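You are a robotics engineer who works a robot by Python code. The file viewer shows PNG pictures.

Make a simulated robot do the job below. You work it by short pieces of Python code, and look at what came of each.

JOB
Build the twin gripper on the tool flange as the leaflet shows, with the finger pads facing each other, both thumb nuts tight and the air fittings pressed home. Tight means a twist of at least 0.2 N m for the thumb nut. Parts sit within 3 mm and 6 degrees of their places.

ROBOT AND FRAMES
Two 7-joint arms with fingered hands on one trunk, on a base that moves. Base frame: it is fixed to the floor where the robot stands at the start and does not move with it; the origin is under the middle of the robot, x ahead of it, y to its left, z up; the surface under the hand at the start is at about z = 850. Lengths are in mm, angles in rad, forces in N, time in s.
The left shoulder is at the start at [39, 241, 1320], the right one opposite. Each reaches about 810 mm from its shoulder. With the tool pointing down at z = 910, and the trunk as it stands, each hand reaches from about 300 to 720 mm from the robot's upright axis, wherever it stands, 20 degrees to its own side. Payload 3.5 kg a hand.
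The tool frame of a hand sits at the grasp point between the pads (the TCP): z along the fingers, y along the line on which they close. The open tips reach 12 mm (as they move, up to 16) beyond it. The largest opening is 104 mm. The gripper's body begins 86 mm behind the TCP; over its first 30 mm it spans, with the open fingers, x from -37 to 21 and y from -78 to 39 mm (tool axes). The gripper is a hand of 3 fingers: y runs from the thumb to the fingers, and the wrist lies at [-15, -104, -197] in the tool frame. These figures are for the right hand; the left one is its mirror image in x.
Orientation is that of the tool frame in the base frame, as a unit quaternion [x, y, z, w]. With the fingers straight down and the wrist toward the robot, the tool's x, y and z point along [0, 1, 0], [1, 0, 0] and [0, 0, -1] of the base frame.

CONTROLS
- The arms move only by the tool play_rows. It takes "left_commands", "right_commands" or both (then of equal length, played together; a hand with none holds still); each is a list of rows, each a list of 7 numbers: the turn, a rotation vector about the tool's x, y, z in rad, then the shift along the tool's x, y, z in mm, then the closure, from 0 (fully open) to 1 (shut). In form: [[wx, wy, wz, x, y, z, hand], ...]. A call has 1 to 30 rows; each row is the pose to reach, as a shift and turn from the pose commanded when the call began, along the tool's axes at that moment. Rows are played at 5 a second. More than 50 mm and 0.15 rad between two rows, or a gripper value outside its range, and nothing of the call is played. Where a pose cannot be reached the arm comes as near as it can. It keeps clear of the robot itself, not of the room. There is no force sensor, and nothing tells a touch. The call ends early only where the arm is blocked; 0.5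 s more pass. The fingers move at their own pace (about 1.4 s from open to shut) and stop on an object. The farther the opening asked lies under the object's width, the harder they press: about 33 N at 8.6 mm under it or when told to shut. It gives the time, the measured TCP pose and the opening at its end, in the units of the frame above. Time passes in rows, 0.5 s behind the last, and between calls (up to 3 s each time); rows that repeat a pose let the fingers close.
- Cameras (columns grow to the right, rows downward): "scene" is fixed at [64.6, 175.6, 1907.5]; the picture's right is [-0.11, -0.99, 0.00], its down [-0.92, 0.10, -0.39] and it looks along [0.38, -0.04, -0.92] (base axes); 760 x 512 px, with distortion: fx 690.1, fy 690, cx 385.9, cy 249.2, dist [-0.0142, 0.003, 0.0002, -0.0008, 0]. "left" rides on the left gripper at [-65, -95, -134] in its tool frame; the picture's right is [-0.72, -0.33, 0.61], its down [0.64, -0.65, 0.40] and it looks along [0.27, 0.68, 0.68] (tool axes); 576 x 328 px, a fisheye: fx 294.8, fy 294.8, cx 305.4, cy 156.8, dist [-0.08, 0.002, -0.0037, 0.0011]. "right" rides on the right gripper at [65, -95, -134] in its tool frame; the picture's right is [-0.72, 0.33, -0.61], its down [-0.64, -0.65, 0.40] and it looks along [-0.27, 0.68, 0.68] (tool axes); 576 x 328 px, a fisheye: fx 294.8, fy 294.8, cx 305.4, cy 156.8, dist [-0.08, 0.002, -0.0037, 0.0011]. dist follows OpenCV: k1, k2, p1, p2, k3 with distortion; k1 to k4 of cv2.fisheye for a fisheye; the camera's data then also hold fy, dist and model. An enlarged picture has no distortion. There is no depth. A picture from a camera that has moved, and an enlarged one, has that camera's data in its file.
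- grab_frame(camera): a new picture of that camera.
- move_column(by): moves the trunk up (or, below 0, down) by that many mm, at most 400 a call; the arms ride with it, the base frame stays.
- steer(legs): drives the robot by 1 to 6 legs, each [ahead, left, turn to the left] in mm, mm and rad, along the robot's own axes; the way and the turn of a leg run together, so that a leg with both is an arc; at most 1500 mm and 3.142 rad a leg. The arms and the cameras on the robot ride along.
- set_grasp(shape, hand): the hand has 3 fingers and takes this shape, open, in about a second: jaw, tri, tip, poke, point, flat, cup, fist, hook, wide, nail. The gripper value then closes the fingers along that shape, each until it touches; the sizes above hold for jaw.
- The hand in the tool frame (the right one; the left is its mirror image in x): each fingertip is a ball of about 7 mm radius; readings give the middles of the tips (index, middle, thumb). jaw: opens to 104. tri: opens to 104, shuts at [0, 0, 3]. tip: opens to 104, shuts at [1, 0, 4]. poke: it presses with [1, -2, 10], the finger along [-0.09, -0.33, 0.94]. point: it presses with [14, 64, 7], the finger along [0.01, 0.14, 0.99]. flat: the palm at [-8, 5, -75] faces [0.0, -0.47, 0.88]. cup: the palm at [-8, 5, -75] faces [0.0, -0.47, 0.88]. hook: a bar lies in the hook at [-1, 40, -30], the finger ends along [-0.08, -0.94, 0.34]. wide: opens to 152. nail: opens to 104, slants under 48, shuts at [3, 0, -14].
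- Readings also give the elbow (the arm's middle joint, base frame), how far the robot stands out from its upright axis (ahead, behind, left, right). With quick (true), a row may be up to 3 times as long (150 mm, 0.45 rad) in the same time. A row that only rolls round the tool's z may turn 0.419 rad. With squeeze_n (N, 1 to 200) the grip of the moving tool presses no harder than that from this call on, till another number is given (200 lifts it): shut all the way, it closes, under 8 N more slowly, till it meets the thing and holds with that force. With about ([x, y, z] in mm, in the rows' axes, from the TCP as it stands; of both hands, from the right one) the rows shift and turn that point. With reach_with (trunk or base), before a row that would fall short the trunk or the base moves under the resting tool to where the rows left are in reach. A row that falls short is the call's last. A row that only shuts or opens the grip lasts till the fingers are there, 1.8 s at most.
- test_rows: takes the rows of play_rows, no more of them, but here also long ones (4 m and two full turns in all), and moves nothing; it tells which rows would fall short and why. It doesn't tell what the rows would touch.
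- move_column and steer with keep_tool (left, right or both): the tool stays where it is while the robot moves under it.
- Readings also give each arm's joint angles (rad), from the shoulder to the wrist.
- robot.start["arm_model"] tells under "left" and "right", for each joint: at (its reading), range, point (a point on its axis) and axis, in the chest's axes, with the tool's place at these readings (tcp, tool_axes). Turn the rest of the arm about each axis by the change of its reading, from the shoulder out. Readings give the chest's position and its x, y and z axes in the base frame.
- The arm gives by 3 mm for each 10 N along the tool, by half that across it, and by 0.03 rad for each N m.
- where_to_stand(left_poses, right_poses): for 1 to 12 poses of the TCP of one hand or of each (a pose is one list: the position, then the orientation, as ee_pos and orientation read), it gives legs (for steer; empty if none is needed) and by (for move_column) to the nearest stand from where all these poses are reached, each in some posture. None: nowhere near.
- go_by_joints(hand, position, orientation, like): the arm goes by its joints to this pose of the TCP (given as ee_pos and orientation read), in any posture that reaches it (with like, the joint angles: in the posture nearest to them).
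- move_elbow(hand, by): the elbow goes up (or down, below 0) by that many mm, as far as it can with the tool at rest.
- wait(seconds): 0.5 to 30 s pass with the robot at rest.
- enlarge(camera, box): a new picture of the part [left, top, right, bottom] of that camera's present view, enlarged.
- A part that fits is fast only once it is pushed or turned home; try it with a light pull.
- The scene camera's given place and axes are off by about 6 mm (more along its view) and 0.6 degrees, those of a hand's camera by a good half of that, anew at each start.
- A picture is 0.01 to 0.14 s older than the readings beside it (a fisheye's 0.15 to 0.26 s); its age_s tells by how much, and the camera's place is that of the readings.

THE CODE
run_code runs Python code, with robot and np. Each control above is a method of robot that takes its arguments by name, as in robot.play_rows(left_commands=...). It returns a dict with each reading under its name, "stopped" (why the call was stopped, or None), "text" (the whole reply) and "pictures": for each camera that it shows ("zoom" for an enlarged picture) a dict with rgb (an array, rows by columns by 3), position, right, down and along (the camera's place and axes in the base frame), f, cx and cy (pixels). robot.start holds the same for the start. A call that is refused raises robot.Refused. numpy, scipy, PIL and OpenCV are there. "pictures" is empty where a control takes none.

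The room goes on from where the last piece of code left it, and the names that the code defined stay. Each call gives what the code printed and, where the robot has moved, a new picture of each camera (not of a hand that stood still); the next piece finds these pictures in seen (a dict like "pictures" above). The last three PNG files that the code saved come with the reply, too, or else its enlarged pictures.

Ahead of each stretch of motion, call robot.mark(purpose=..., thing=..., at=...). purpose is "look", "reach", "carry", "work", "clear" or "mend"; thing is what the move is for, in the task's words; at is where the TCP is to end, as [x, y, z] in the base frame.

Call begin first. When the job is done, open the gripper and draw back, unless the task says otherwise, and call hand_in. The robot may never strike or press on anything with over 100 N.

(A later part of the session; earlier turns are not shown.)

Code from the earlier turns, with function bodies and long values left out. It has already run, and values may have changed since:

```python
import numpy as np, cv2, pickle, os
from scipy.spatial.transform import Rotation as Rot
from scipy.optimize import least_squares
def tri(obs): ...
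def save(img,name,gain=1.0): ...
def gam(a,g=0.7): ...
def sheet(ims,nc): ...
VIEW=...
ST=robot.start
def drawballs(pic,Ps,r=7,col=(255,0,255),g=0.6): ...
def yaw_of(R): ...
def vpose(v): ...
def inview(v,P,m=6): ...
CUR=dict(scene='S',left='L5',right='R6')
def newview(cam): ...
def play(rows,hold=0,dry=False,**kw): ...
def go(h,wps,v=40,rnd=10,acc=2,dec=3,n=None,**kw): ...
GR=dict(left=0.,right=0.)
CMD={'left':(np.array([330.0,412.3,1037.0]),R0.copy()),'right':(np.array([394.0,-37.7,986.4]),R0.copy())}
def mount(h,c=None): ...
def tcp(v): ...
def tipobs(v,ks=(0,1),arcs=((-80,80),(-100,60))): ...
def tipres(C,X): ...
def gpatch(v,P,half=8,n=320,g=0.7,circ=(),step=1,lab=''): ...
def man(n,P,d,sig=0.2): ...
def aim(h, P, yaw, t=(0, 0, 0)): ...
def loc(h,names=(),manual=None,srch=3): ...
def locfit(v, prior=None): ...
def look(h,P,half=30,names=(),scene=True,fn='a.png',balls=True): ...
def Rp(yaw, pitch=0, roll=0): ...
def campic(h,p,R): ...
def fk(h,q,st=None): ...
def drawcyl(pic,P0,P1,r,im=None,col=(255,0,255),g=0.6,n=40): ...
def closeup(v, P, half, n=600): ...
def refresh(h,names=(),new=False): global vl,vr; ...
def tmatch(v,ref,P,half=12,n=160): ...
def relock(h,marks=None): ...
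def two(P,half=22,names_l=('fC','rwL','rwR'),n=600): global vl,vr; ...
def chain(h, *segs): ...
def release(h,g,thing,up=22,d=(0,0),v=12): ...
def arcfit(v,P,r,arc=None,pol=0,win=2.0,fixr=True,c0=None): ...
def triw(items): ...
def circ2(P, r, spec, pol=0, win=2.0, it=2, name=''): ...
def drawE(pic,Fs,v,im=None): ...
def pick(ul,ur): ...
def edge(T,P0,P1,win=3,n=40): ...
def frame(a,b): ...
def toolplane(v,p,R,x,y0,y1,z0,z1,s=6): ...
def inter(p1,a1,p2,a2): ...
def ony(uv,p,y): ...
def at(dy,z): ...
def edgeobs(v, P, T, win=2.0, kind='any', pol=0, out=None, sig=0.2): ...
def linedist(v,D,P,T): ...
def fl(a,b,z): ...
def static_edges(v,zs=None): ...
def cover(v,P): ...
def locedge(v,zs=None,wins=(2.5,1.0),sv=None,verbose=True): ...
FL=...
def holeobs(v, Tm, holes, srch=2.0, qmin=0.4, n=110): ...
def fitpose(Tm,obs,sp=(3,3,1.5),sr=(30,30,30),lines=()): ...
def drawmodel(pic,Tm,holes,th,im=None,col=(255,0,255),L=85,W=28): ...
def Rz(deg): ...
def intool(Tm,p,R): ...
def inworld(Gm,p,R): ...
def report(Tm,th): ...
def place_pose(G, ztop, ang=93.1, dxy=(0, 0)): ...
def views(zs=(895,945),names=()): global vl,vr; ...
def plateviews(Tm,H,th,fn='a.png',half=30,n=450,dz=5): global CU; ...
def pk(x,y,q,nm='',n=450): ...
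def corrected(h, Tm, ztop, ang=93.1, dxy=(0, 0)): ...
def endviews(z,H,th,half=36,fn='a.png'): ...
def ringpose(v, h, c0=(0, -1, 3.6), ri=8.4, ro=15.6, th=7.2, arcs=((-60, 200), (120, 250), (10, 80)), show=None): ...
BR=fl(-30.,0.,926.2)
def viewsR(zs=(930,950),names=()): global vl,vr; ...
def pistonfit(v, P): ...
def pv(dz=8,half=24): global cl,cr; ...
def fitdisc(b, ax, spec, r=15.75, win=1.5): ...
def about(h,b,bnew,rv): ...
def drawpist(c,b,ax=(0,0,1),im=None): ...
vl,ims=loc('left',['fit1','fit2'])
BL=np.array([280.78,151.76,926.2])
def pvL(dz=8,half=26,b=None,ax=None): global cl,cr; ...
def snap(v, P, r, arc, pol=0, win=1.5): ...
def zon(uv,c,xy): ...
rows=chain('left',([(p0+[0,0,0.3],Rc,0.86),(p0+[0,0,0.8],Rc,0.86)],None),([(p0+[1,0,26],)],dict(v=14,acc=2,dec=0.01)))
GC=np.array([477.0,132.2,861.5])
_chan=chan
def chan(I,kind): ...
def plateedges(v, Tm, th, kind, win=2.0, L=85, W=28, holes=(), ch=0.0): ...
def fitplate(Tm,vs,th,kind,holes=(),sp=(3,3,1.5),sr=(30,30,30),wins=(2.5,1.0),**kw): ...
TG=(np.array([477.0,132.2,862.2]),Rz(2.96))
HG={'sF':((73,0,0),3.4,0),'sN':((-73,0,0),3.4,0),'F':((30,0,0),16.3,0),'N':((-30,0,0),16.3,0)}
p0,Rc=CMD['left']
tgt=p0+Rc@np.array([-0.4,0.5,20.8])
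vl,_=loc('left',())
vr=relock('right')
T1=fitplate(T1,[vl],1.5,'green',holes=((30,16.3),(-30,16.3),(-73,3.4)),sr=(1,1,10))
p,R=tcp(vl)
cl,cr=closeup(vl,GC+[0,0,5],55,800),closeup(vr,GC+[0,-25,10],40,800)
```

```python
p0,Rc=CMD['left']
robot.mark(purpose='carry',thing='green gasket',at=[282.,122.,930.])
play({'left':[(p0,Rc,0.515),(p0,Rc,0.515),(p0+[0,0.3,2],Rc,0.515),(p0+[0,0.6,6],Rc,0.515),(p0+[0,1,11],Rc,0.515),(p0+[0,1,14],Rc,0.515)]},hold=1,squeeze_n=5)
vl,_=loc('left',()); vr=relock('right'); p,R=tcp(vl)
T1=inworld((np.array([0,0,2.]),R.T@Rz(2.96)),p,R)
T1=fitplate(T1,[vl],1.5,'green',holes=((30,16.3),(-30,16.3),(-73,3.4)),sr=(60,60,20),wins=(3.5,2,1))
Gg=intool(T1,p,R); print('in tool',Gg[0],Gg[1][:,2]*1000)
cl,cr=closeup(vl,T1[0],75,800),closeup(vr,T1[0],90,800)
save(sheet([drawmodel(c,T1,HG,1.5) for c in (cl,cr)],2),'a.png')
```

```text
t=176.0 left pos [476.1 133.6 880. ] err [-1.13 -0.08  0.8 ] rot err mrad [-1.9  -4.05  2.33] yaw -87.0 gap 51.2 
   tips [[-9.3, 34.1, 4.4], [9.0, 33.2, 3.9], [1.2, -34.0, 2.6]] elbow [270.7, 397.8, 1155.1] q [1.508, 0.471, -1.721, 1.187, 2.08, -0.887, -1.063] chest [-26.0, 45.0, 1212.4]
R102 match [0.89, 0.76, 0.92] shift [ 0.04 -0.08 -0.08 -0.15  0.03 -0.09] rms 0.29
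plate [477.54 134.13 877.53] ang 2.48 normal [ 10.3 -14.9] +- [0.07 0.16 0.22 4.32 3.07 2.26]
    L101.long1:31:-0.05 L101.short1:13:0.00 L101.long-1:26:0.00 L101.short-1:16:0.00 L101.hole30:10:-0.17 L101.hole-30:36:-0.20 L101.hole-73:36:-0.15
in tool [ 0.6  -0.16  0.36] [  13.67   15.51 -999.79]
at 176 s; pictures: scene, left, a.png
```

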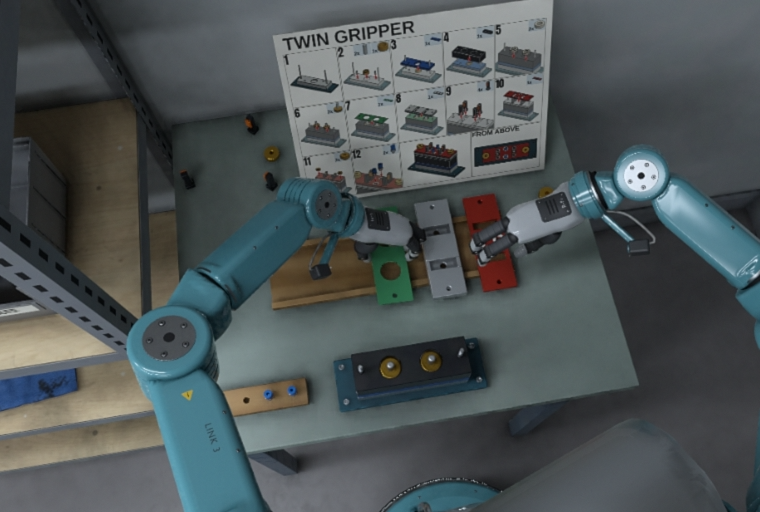

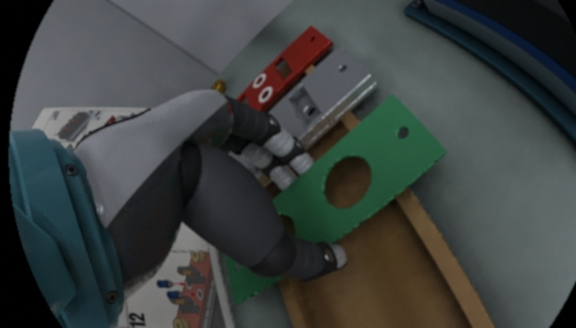

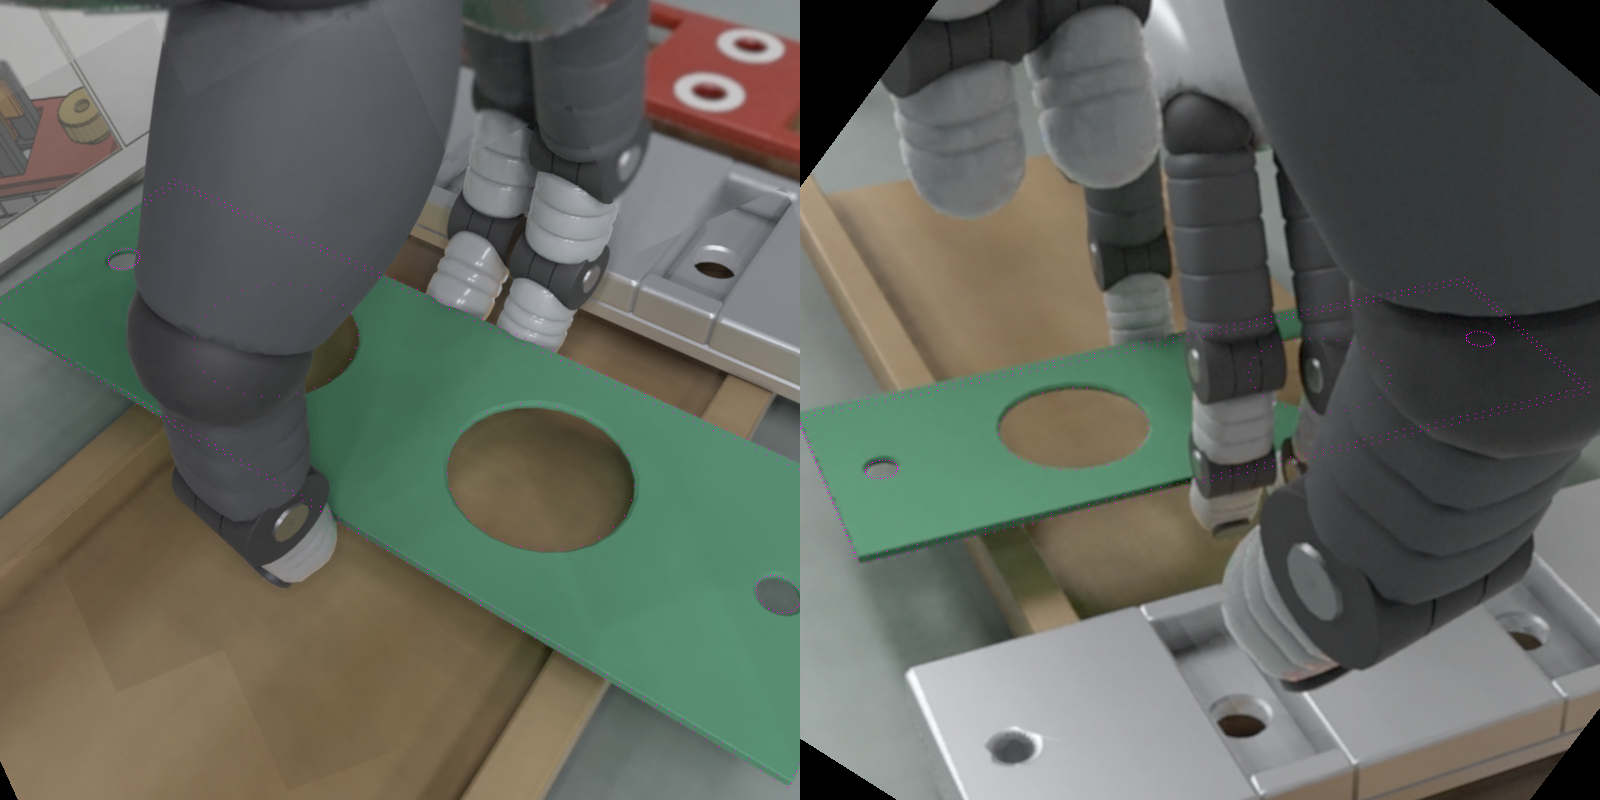

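```python
pp,RR=place_pose(Gg,968.0,ang=93.1); print(pp,yaw_of(RR))
pp=pp+[0.8,0,1.6]
wps=[((476,135,915),),((452,138,958),-76),((395,136,976),-52),((320,126,976),-14),(pp+[4,0,2],RR),(pp,RR)]
go('left',wps,v=34,rnd=16,acc=2,dec=4,hold=1)
views(zs=(930,950)); p,R=tcp(vl)
T1=fitplate(inworld(Gg,p,R),[vl],1.5,'green',holes=((30,16.3),(-30,16.3),(-73,3.4)),sr=(40,40,20),wins=(3.5,2,1))
Gg=intool(T1,p,R); print('in tool',Gg[0],Gg[1][:,2]*1000)
T1=fitplate(T1,[vl,vr],1.5,'green',holes=((30,16.3),(-30,16.3),(-73,3.4),(73,3.4)),sr=(40,40,20),wins=(2,1)); report(T1,1.5)
plateviews(T1,HG,1.5)
```

```text
[282.6  121.2  968.35] 3.616308471862897
t=180.2 left pos [283.6 122.1 970.3] err [0.2  0.9  0.35] rot err mrad [ 1.4  -0.45  1.83] yaw 3.6 gap 51.0 
   tips [[-9.3, 34.1, 4.4], [9.0, 33.2, 3.9], [0.5, -33.0, 3.2]] elbow [278.5, 375.5, 1249.8] q [1.878, 0.377, -1.904, 2.475, 0.932, -1.672, 2.199] chest [-26.1, 45.1, 1209.6]
L103 e [-0.32 -0.09 -2.06  0.41  2.73 -3.66] tcp [282.62 122.05 967.44] tcp-cmd [-0.78  0.85 -2.51] rot [ 3.29  5.68 -3.34]
     long1:2:-0.71 short1:2:-0.10 long-1:11:0.12 short-1:10:0.04 stud1:10:-0.28
R104 match [0.88, 0.81, 0.94] shift [-0.01 -0.04 -0.08 -0.1   0.01 -0.02] rms 0.14
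plate [282.58 122.54 966.77] ang 93.24 normal [-2.8 23.1] +- [0.17 0.08 0.22 3.03 4.3  2.31]
    L103.long1:30:-0.02 L103.short1:13:0.00 L103.long-1:26:-0.02 L103.short-1:16:-0.05 L103.hole30:10:-0.17 L103.hole-30:36:-0.25 L103.hole-73:36:-0.20
in tool [ 0.48 -0.01  0.68] [  40.47    8.66 -999.14]
plate [282.58 122.66 967.29] ang 93.36 normal [-12.1  20.9] +- [0.05 0.07 0.05 0.78 3.28 1.03]
    L103.long1:30:0.13 L103.short1:13:-0.50 L103.long-1:26:-0.60 L103.short-1:16:0.05 L103.hole30:10:-0.45 L103.hole-30:36:-0.17 L103.hole-73:36:-0.17 L103.hole73:27:-0.20 R104.long1:39:-0.20 R104.short1:16:0.23 R104.long-1:33:0.25 R104.short-1:16:-0.25 R104.hole30:36:-0.50 R104.hole-30:36:-0.35 R104.hole-73:32:-0.32 R104.hole73:19:-0.45
  hole bottom - stud top [-0.14  0.8   4.22]
  hole bottom - stud top [0.53 0.87 7.37]
  tilt mrad (normal x,y) [-12.1   20.92]
at 180 s; pictures: scene, left, a.png
```

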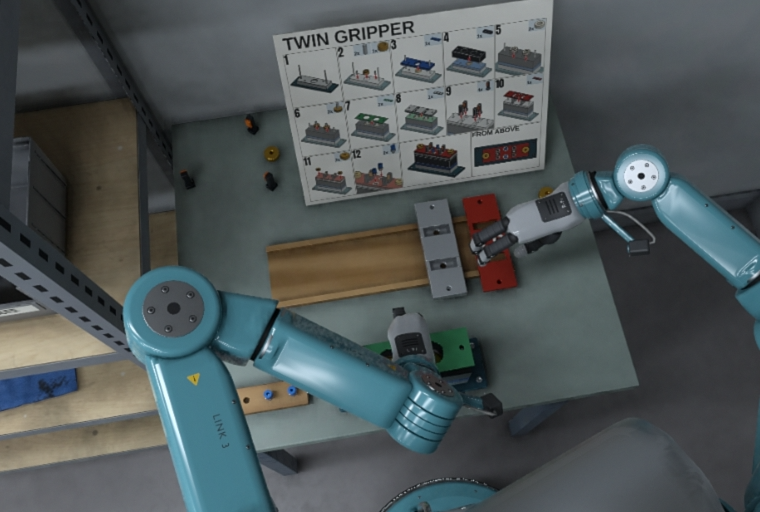

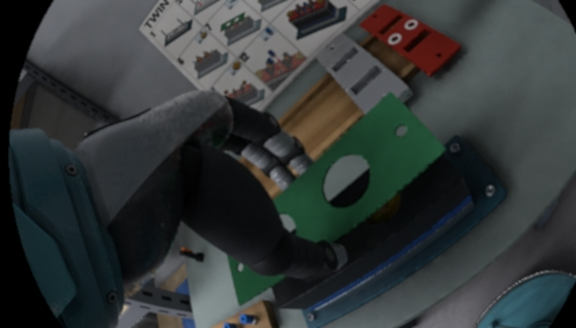

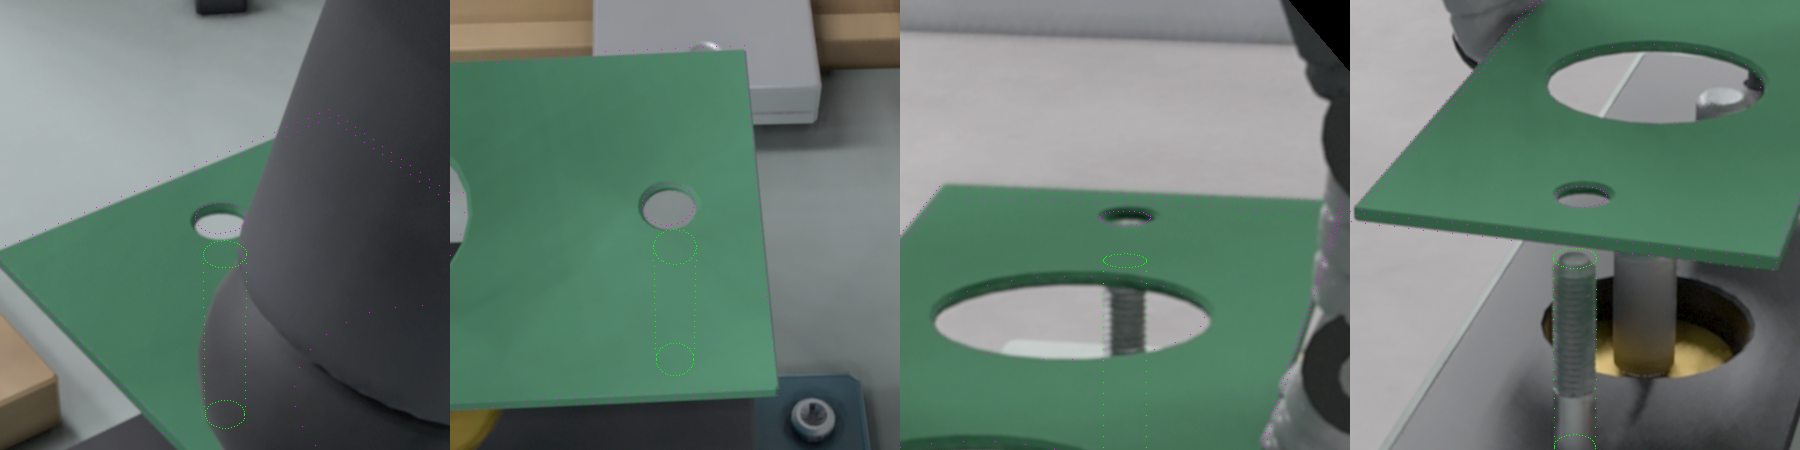

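```python
pa,Ra=corrected('left',T1,965.0,dxy=(0,0.1)); pb,Rb=corrected('left',T1,951.0,dxy=(0,0.1)); g=GR['left']
rows=[((CMD['left'][0]+pa)/2,Ra,g),(pa,Ra,g)]+[(pa+(pb-pa)*f,Rb,g) for f in (0.15,0.35,0.6,0.85,1)]
play({'left':rows},hold=1)
views(zs=(930,945)); p,R=tcp(vl)
T1=fitplate(inworld(Gg,p,R),[vl],1.8,'green',holes=((30,16.3),(-30,16.3)),sr=(40,40,20),wins=(3.5,2,1))
Gg=intool(T1,p,R); print('in tool',Gg[0],Gg[1][:,2]*1000); report(T1,1.8)
plateviews(T1,HG,1.8,dz=-8)
```

```text
t=182.3 left pos [283.7 120.4 953.2] err [ 0.48 -0.04 -0.44] rot err mrad [ 1.46 -4.7  -1.79] yaw 3.3 gap 51.0 
   tips [[-9.3, 34.1, 4.4], [9.0, 33.2, 3.9], [-0.5, -33.9, 3.7]] elbow [284.5, 361.4, 1237.3] q [1.843, 0.353, -1.939, 2.452, 0.892, -1.672, 2.197] chest [-26.0, 45.0, 1209.6]
L105 e [ 0.15 -0.42 -0.95 -2.02 -0.17  1.39] tcp [281.12 120.39 951.59] tcp-cmd [-2.1  -0.04 -2.05] rot [ 0.44 -0.89 -2.02]
     long1:3:-0.99 short1:2:-0.21 long-1:11:0.04 short-1:10:0.02 stud1:5:0.08 stud1:4:0.15 stud-1:1:0.93 stud-1:1:-0.58
R106 match [0.88, 0.82, 0.94] shift [-0.03  0.06  0.08  0.1   0.11 -0.05] rms 0.16
plate [280.99 120.96 951.13] ang 93.09 normal [-2.1  1.8] +- [0.17 0.09 0.22 2.93 4.32 2.23]
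    L105.long1:31:0.00 L105.short1:13:0.00 L105.long-1:26:-0.05 L105.short-1:16:0.00 L105.hole30:10:-0.05 L105.hole-30:35:-0.25
in tool [ 0.56 -0.1   0.48] [  37.59    3.68 -999.29]
  hole bottom - stud top [ -1.4   -0.84 -10.81]
  hole bottom - stud top [ -1.42  -0.84 -10.53]
  tilt mrad (normal x,y) [-2.08  1.78]
at 182 s; pictures: scene, left, a.png
```

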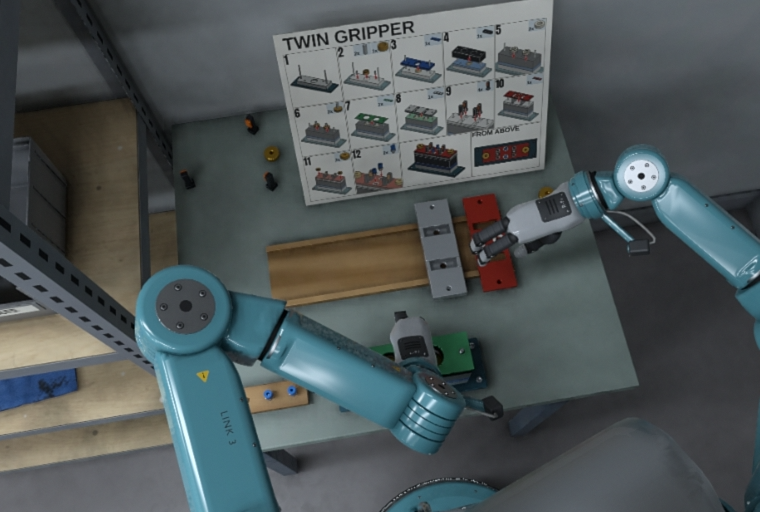

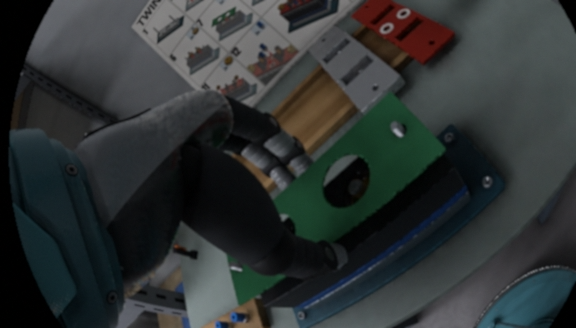

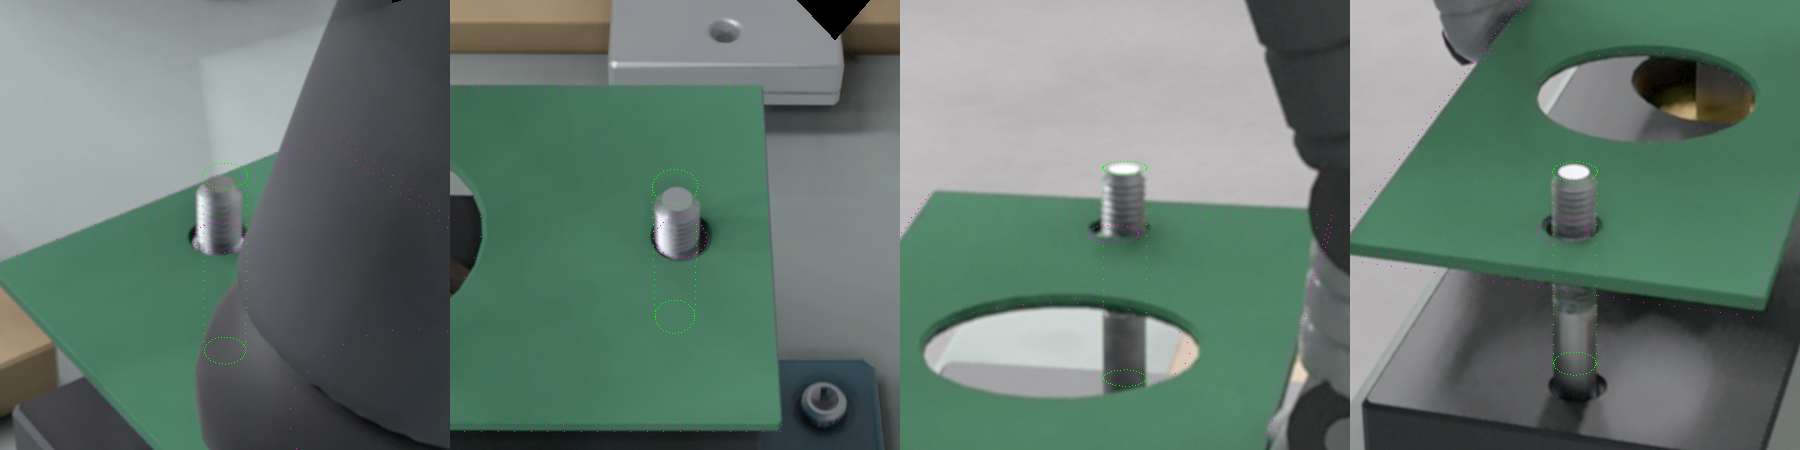

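```python
p0,Rc=CMD['left']; g=GR['left']; o=np.array([0.3,0.4,0])
rows=[(p0+o+[0,0,-dz],Rc,gg) for dz,gg in [(2,g),(6,g),(11,g),(15.5,g),(18,g),(19.5,0.47),(21,0.42),(21,0.42)]]
play({'left':rows})
robot.mark(purpose='clear',thing='green gasket',at=[295.,122.,976.])
go('left',[(CMD['left'][0]+[0,0,30],),((296,123,978),0)],v=16,acc=2,dec=2,hold=1)
views(zs=(935,950))
T1=fitplate((np.r_[FL['c'],928.0],Rz(93.1)),[vr],1.8,'green',holes=((30,16.3),(-30,16.3)),sr=(40,40,20),wins=(3.5,2,1))
T1=fitplate(T1,[vl,vr],1.8,'green',holes=((30,16.3),(-30,16.3)),sr=(40,40,20),wins=(2,1))
endviews(928.0,HG,1.8)
```

```text
t=184.3 left pos [284.  120.3 932.3] err [ 0.48 -0.54 -0.34] rot err mrad [ 1.46 -4.7  -1.79] yaw 3.3 gap 59.2 
   tips [[-9.0, 36.9, 4.0], [9.6, 36.7, 3.9], [0.3, -38.6, 3.8]] elbow [285.8, 363.0, 1226.6] q [1.791, 0.34, -2.007, 2.423, 0.806, -1.651, 2.215] chest [-28.2, 44.7, 1213.5]
t=185.9 left pos [295.6 123.1 978.9] err [-0.4  0.1  0.9] rot err mrad [ 4.24 -7.07  1.41] yaw -0.0 gap 59.5 
   tips [[-9.0, 36.9, 4.0], [9.6, 36.7, 3.9], [0.3, -38.6, 3.8]] elbow [274.5, 389.8, 1259.9] q [1.899, 0.443, -1.915, 2.456, 0.911, -1.573, 2.084] chest [-26.3, 46.2, 1213.4]
L107 e [ 0.13  0.27 -0.52  0.1   1.91 -2.91] tcp [295.31 123.57 977.7 ] tcp-cmd [-0.69  0.57 -0.3 ] rot [ 5.2  -0.85 -0.89]
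     long1:5:-0.12 long-1:7:0.48 short-1:10:-0.02 stud1:10:0.07 stud1:10:-0.16 stud-1:10:0.09 stud-1:10:-0.05
R108 match [0.88, 0.82, 0.94] shift [ 0.04  0.02 -0.05 -0.04  0.05 -0.15] rms 0.24
plate [282.99 121.19 928.79] ang 93.07 normal [-16.2  -1.8] +- [0.17 0.67 0.37 1.78 5.27 1.25]
    R108.long1:40:0.00 R108.short1:14:-0.32 R108.long-1:40:0.00 R108.short-1:16:0.08 R108.hole30:32:0.03 R108.hole-30:25:-0.15
plate [282.92 121.78 928.66] ang 92.94 normal [-11.6  -6.5] +- [0.04 0.08 0.07 1.14 2.99 0.87]
    L107.long1:39:0.00 L107.short1:12:0.33 L107.long-1:30:0.00 L107.short-1:16:0.18 L107.hole30:19:-0.15 L107.hole-30:36:-0.25 R108.long1:40:-0.05 R108.short1:14:-0.75 R108.long-1:40:-0.05 R108.short-1:16:0.00 R108.hole30:32:-0.10 R108.hole-30:25:-0.15
at 186 s; pictures: scene, left, a.png
```

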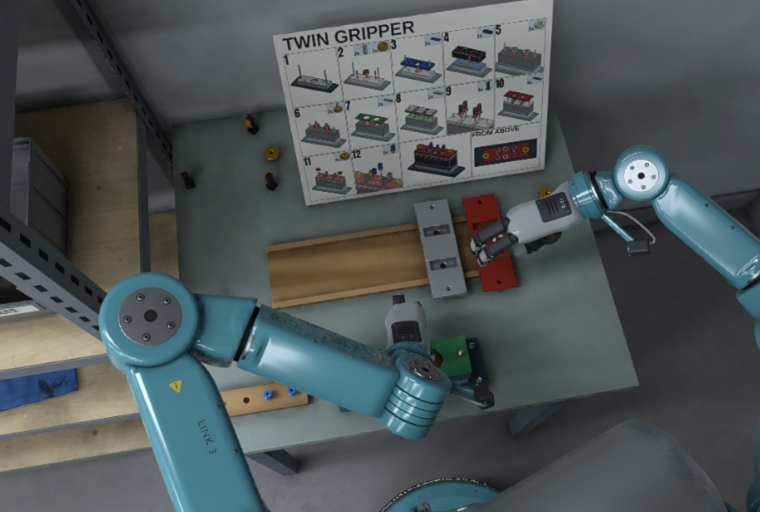

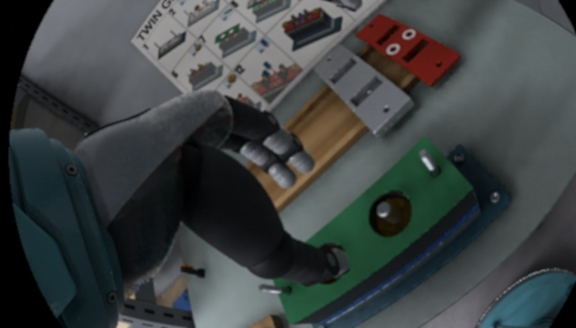

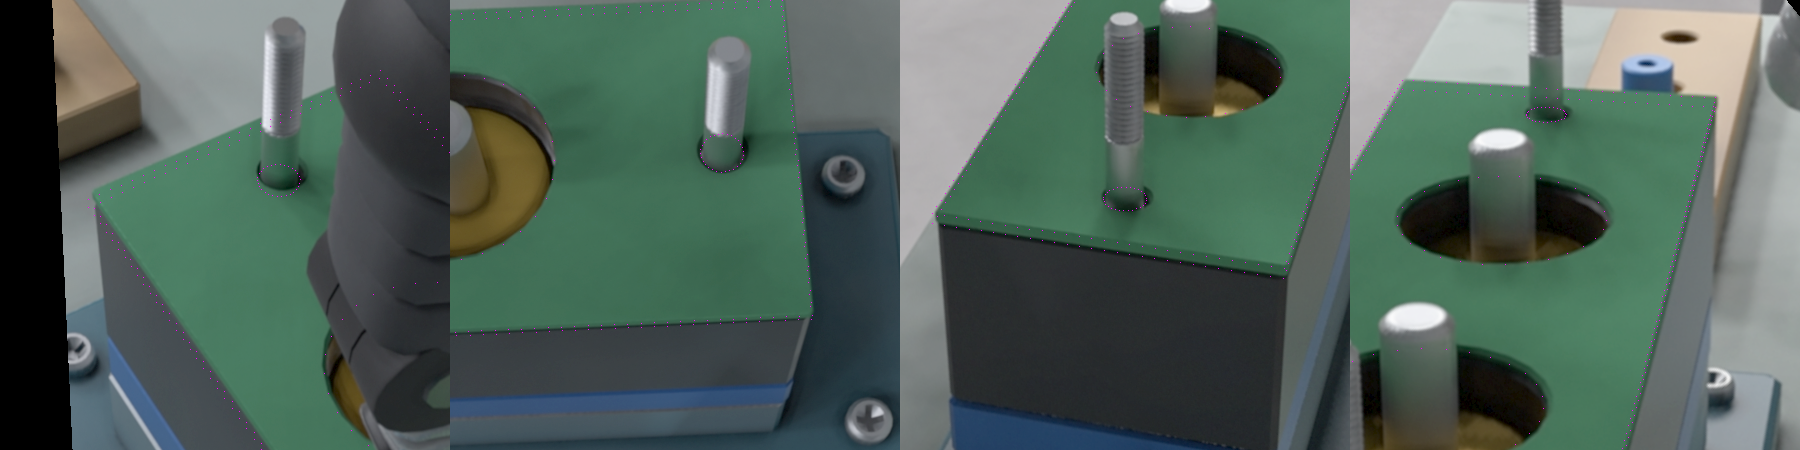

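```python
newview('scene')
TY=(np.array([481.6,48.2,874.7]),Rz(3.2))
HY={'sF':((73,0,-0.3),3.5,0),'sN':((-73,0,-0.3),3.5,0),'F':((30,0,-10),5.8,0),'N':((-30,0,-10),5.8,0)}
T1=fitplate(TY,['S',vl],14,'any',sp=(3,3,0.3),sr=(1,1,20),ch=0.7)
cl,cr=closeup('S',TY[0],95,800),closeup(vl,TY[0],95,800)
save(sheet([drawmodel(c,T1,HY,14) for c in (cl,cr)],2),'a.png')
yw=3.2-90
wps=[((335,122,980),-14,0.42),((430,100,965),-62,0.4),((478,58,925),yw,0.39),((482,49,897),yw,0.39),((482,49,874),yw,0.39)]
go('left',wps,v=40,rnd=14,dry=True)
```

```text
plate [482.15  47.19 873.91] ang 2.69 normal [-1.  -0.4] +- [0.12 0.05 0.16 0.99 0.84 0.97]
    S.long1:39:0.20 S.short1:16:0.15 S.long-1:39:-0.10 S.short-1:15:0.00 L107.long1:40:-0.15 L107.short1:16:-0.30 L107.long-1:33:0.35 L107.short-1:15:0.35
16 rows: every row is in reach
at 186 s; pictures: scene, a.png
```

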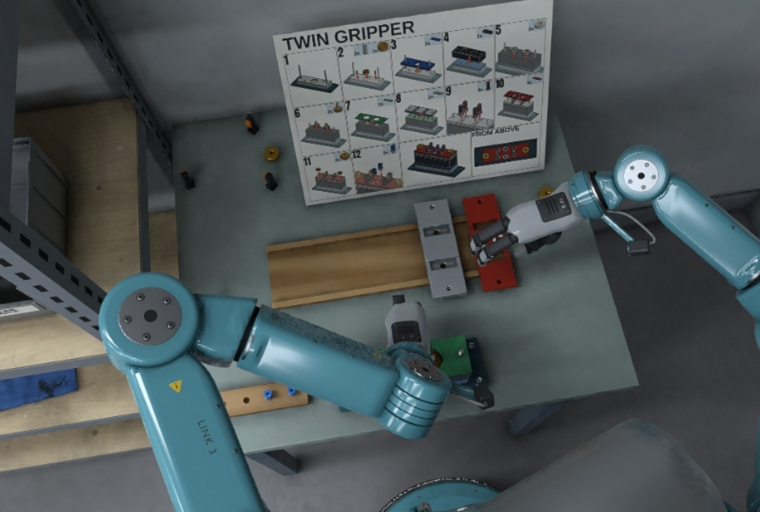

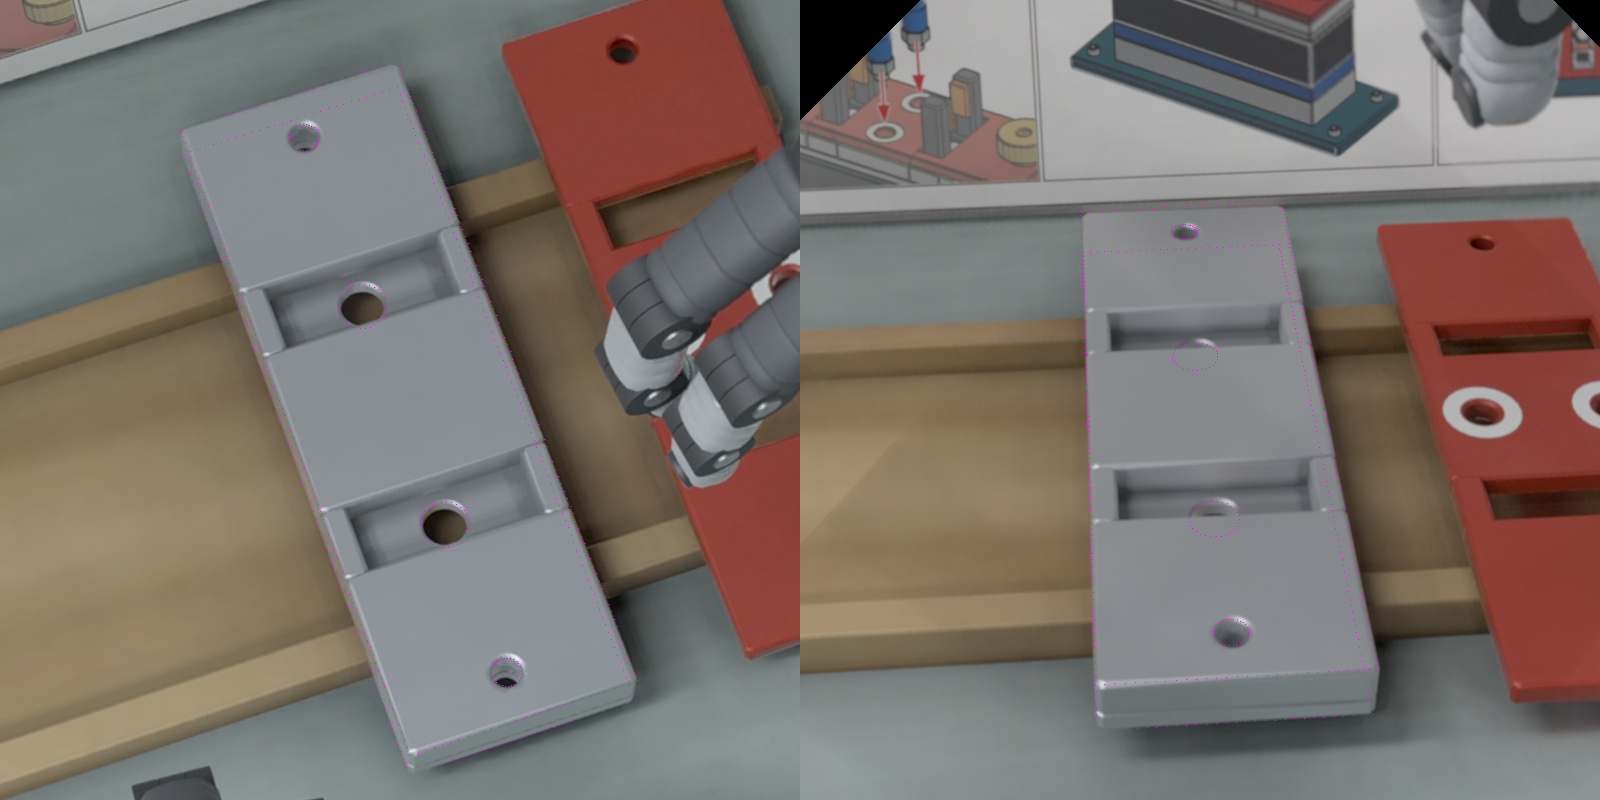

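```python
TY=(np.array([482.1,47.2,874.5]),Rz(2.7)); yw=2.7-90
robot.mark(purpose='reach',thing='grey guide plate',at=[482.,47.,873.5])
wps=[((340,124,980),-14,0.42),((440,112,965),-62,0.41),((481,60,922),yw,0.40),((482.4,48.0,895),yw,0.40)]
go('left',wps,v=40,rnd=14,acc=2,dec=4,hold=1)
vl,_=loc('left',()); vr=relock('right'); p,R=tcp(vl)
T1=fitplate(TY,[vl],14,'any',sr=(1,1,20),ch=0.7)
obs,ims=holeobs(vl,T1,{k:HY[k] for k in ('sF','sN')}); print('in tool',intool(T1,p,R)[0],p)
save(sheet([drawmodel(closeup(vl,T1[0],100,800),T1,HY,14)]+ims,3),'a.png')
```

```text
t=189.5 left pos [482.4  46.9 894.7] err [-0.  -1.1 -0.3] rot err mrad [-0.09  4.    0.87] yaw -87.3 gap 61.9 
   tips [[-8.8, 38.0, 3.9], [9.6, 38.1, 3.6], [0.3, -38.6, 3.8]] elbow [289.7, 330.8, 1165.0] q [1.557, 0.241, -1.752, 1.054, 2.091, -0.869, -0.949] chest [-26.5, 45.2, 1211.2]
R110 match [0.88, 0.77, 0.92] shift [-0.3  -0.04  0.02 -0.04  0.3   0.17] rms 0.42
plate [482.8   46.55 874.49] ang 2.76 normal [-0.6 -0.6] +- [0.13 0.13 0.2  0.99 0.98 1.65]
    L109.long1:32:-0.05 L109.short1:11:0.15 L109.long-1:25:-0.10 L109.short-1:16:0.10
in tool [-0.52  0.37 20.16] [483.31  46.89 894.65]
at 190 s; pictures: scene, left
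```

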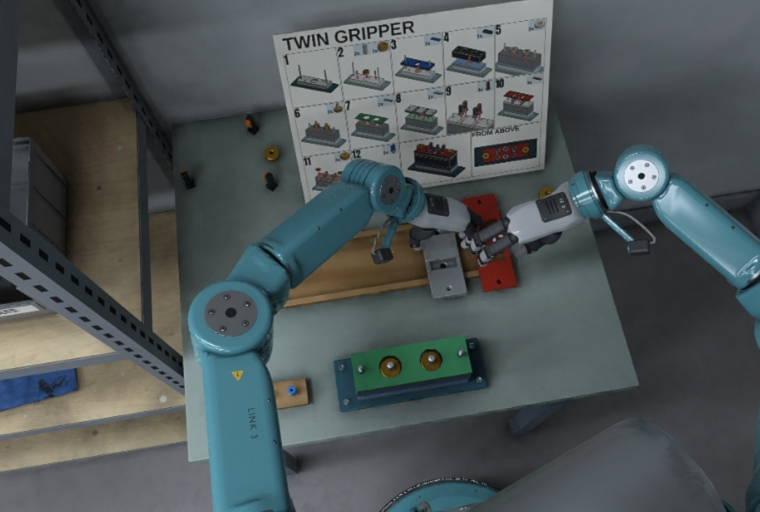

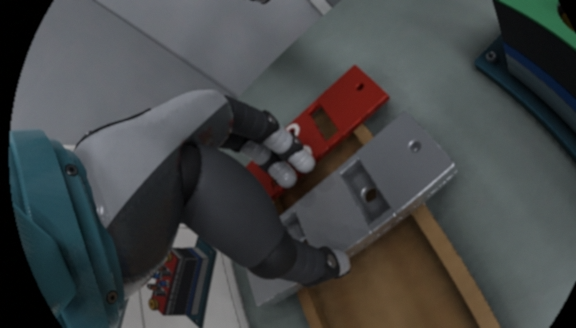

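```python
p0,Rc=CMD['left']; tgt=p0+Rc@np.array([-0.65,0.2,21.5])
go('left',[(tgt,)],v=9,acc=1.5,dec=2)
robot.mark(purpose='carry',thing='grey guide plate',at=[282.,122.,941.])
play({'left':[(tgt,Rc,0.62),(tgt,Rc,0.62)]+[(tgt+[0,dy,dz],Rc,0.62) for dy,dz in [(0,2),(0.5,6),(1.5,11),(2,14)]]},hold=1,squeeze_n=20)
vl,_=loc('left',()); p,R=tcp(vl)
T1=fitplate(inworld((np.array([0.2,0,-1.3]),R.T@Rz(2.7)),p,R),[vl],14,'any',sr=(30,30,20),ch=0.7,wins=(3,2,1))
Gy=intool(T1,p,R); print('in tool',Gy[0],Gy[1][:,2]*1000)
save(drawmodel(closeup(vl,T1[0],100,900),T1,HY,14),'a1.png')
```

```text
t=190.8 left pos [481.3  45.7 873.2] err [-0.46 -2.07 -0.3 ] rot err mrad [1.95 2.05 2.87] yaw -87.3 gap 61.9 
   tips [[-8.8, 38.0, 3.9], [9.6, 38.1, 3.6], [0.3, -38.6, 3.8]] elbow [285.9, 326.6, 1151.3] q [1.511, 0.227, -1.747, 1.021, 2.075, -0.853, -0.977] chest [-26.6, 45.3, 1211.2]
t=192.9 left pos [482.6  48.2 886.1] err [ 0.84 -1.57 -1.4 ] rot err mrad [1.95 2.05 2.87] yaw -87.3 gap 48.1 
   tips [[-9.3, 33.5, 4.0], [9.4, 32.4, 3.6], [0.7, -32.3, 2.7]] elbow [290.5, 330.3, 1153.1] q [1.534, 0.241, -1.738, 1.045, 2.07, -0.869, -0.956] chest [-26.4, 45.3, 1211.2]
plate [483.54  46.63 888.39] ang 2.91 normal [-4.8  2.1] +- [0.19 0.2  0.32 7.75 5.45 3.24]
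    L111.long1:29:0.00 L111.short1:15:0.00 L111.long-1:17:0.00 L111.short-1:16:0.00
in tool [ 1.21  0.54 -1.16] [  -6.39   -5.01 -999.97]
at 193 s; pictures: scene, left, a1.png
```

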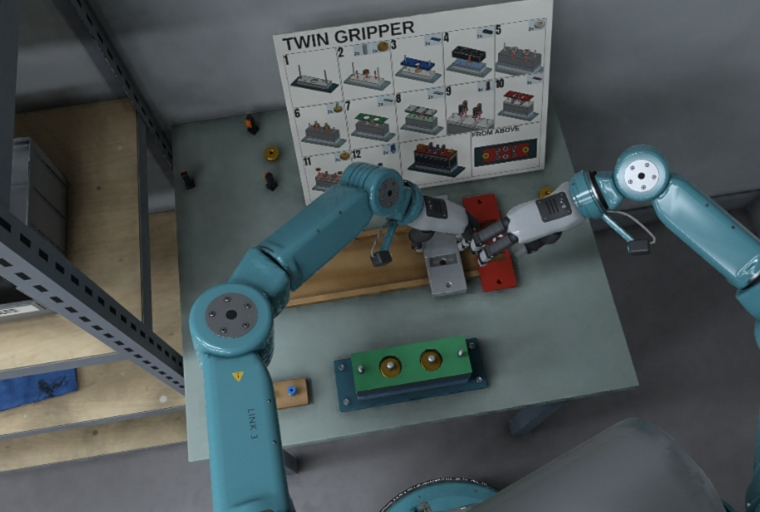

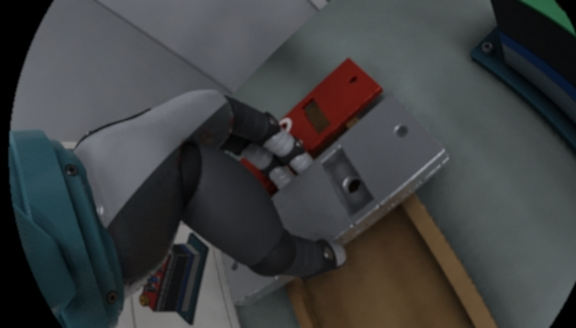

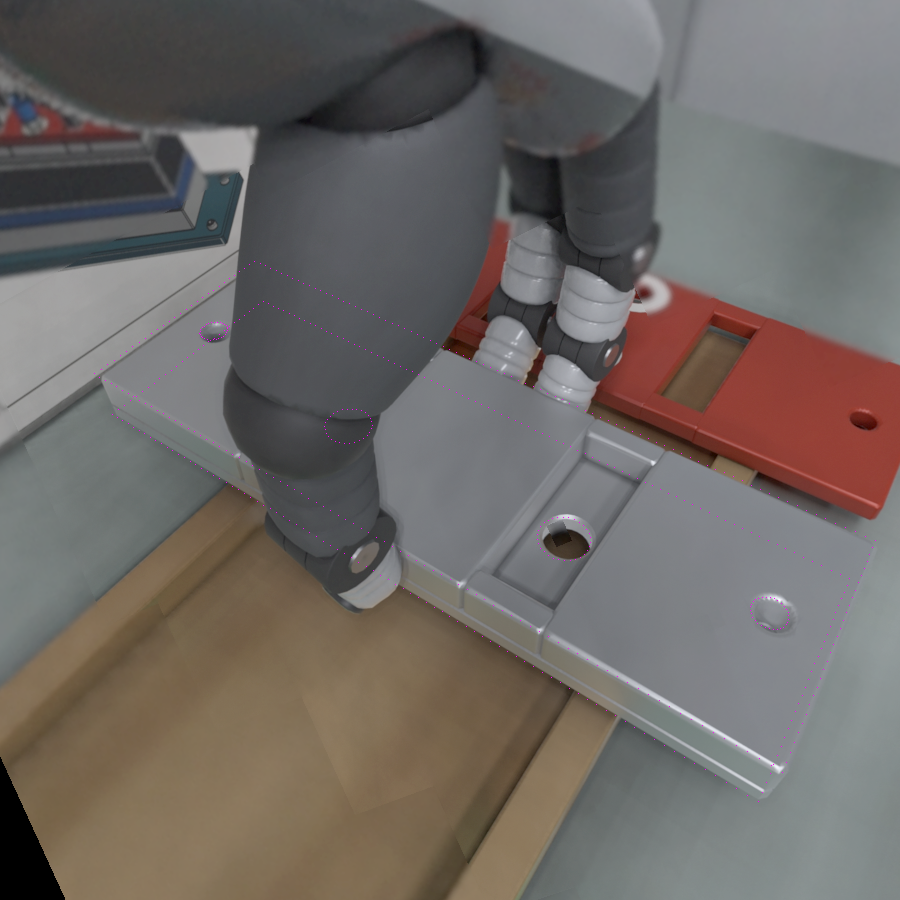

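```python
pp,RR=place_pose(Gy,981.0,ang=93.1); print(pp,yaw_of(RR))
pp=pp+[1.2,-0.3,2.3]
wps=[((482,62,908),),((470,115,950),-80),((420,134,986),-60),((330,126,990),-17),(pp+[4,0,2],RR),(pp,RR)]
go('left',wps,v=34,rnd=16,acc=2,dec=4,hold=1)
views(zs=(935,950)); p,R=tcp(vl)
T1=fitplate(inworld(Gy,p,R),[vl],14,'any',sr=(40,40,20),ch=0.7,wins=(3.5,2,1))
Gy=intool(T1,p,R); print('in tool',Gy[0],Gy[1][:,2]*1000); report(T1,14)
T1=fitplate(T1,[vl,vr],14,'any',sr=(40,40,20),ch=0.7,wins=(2,1)); report(T1,14)
plateviews(T1,HY,14,dz=12,half=34)
```

```text
[281.92 120.55 979.85] 2.967224816371999
t=197.1 left pos [284.8 120.  981.5] err [ 1.68 -0.25 -0.65] rot err mrad [ 0.77  3.66 -0.91] yaw 3.0 gap 47.9 
   tips [[-8.9, 31.4, 4.0], [9.4, 32.4, 3.6], [1.0, -33.2, 3.4]] elbow [276.5, 376.9, 1278.0] q [1.976, 0.391, -1.925, 2.482, 0.997, -1.573, 2.201] chest [-25.6, 45.9, 1207.9]
L112 e [-0.43  0.32 -1.04  1.09  2.88  0.7 ] tcp [282.12 120.48 980.06] tcp-cmd [-1.    0.23 -2.09] rot [ 4.09  6.42 -0.6 ]
     long1:2:-0.36 short1:3:0.02 long-1:11:0.04 short-1:10:0.03 stud1:10:-0.28
R113 match [0.87, 0.81, 0.93] shift [-0.13 -0.06  0.35  0.16  0.17  0.25] rms 0.27
plate [283.29 121.19 980.6 ] ang 91.89 normal [12.3 12.8] +- [ 0.28  0.21  0.45  7.37 10.74  4.13]
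    L112.long1:31:0.00 L112.short1:13:0.00 L112.long-1:26:-0.17 L112.short-1:16:0.23
in tool [ 0.64  1.19 -0.55] [  10.18    1.74 -999.95]
  hole bottom - stud top [ 2.26 -0.73  5.7 ]
  hole bottom - stud top [-0.83 -0.85  7.51]
  tilt mrad (normal x,y) [12.31 12.81]
plate [282.3  121.19 981.28] ang 92.46 normal [21.2 18.8] +- [0.08 0.13 0.07 1.44 4.2  1.34]
    L112.long1:25:0.05 L112.short1:14:-0.22 L112.long-1:26:0.00 L112.short-1:16:0.00 R113.long1:37:0.00 R113.short1:9:0.80 R113.long-1:23:0.00 R113.short-1:9:-0.75
  hole bottom - stud top [ 0.41 -0.85  5.98]
  hole bottom - stud top [-1.21 -0.9   8.59]
  tilt mrad (normal x,y) [21.24 18.8 ]
at 197 s; pictures: scene, left, a.png
```

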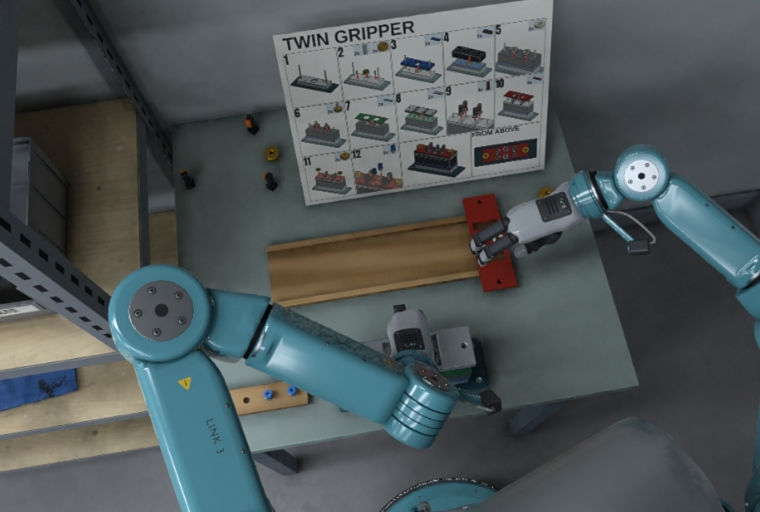

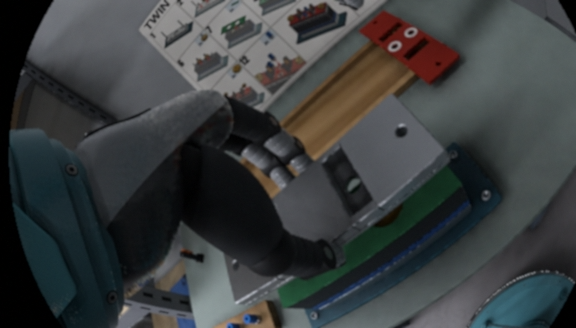

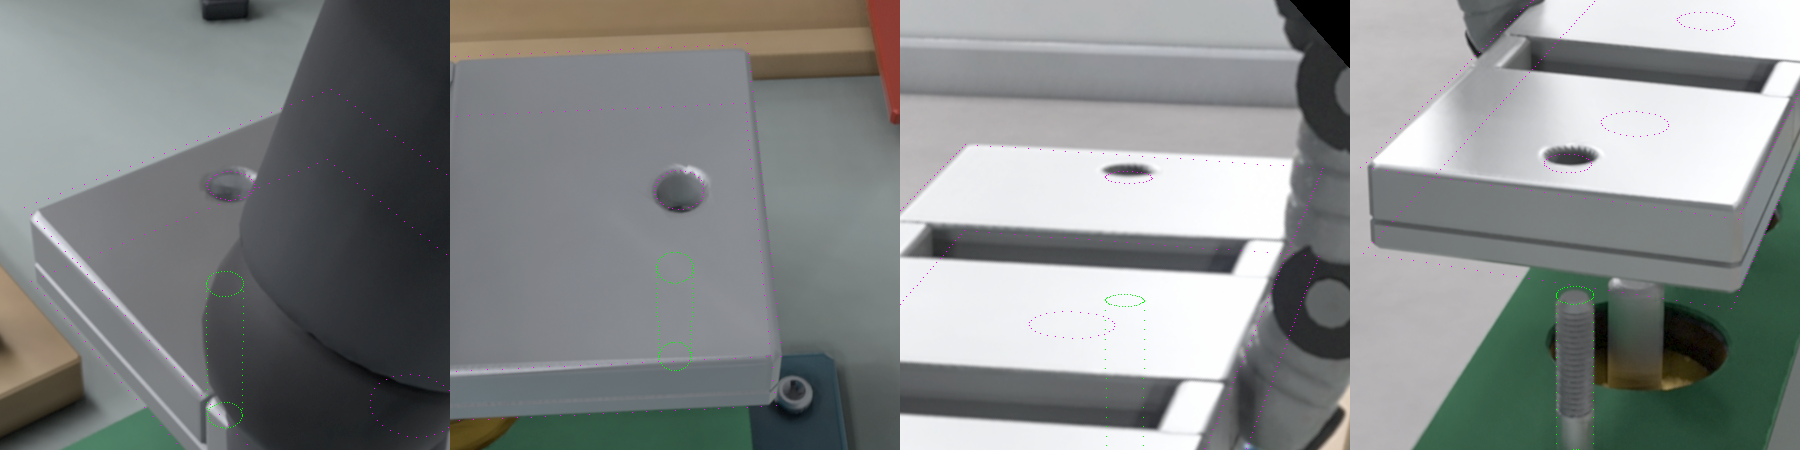

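```python
def tp(a,b):
    X,res=tri([((a[0]%450,a[1]),CU[int(a[0]//450)][1]),((b[0]%450,b[1]),CU[int(b[0]//450)][1])]); return X,res
hL,r1=tp((229,183),(1128,170)); hR,r2=tp((681,188),(1569,155.5))
print(hL,r1,hR,r2,np.linalg.norm(hL-hR)); print(hL-fl(73.,0,960.),hR-fl(-73.,0,960.))
ims=[]
for v in (vl,vr):
    for H_ in (hL,hR): ims.append(gpatch(v,H_,7,300,0.8,circ=(3.4,4.2)))
save(sheet(ims,4),'a.png')
cr=closeup(vr,hR+[0,-12,-8],34,900); save(gam(cr['rgb'],0.9),'b.png')
```

```text
[278.88 194.12 980.6 ] [0.25 0.25] [285.33  48.22 983.35] [0.35 0.35] 146.0709840039582
[ 0.43 -0.57 20.6 ] [-1.01 -0.69 23.35]
at 197 s; pictures: a.png, b.png
```

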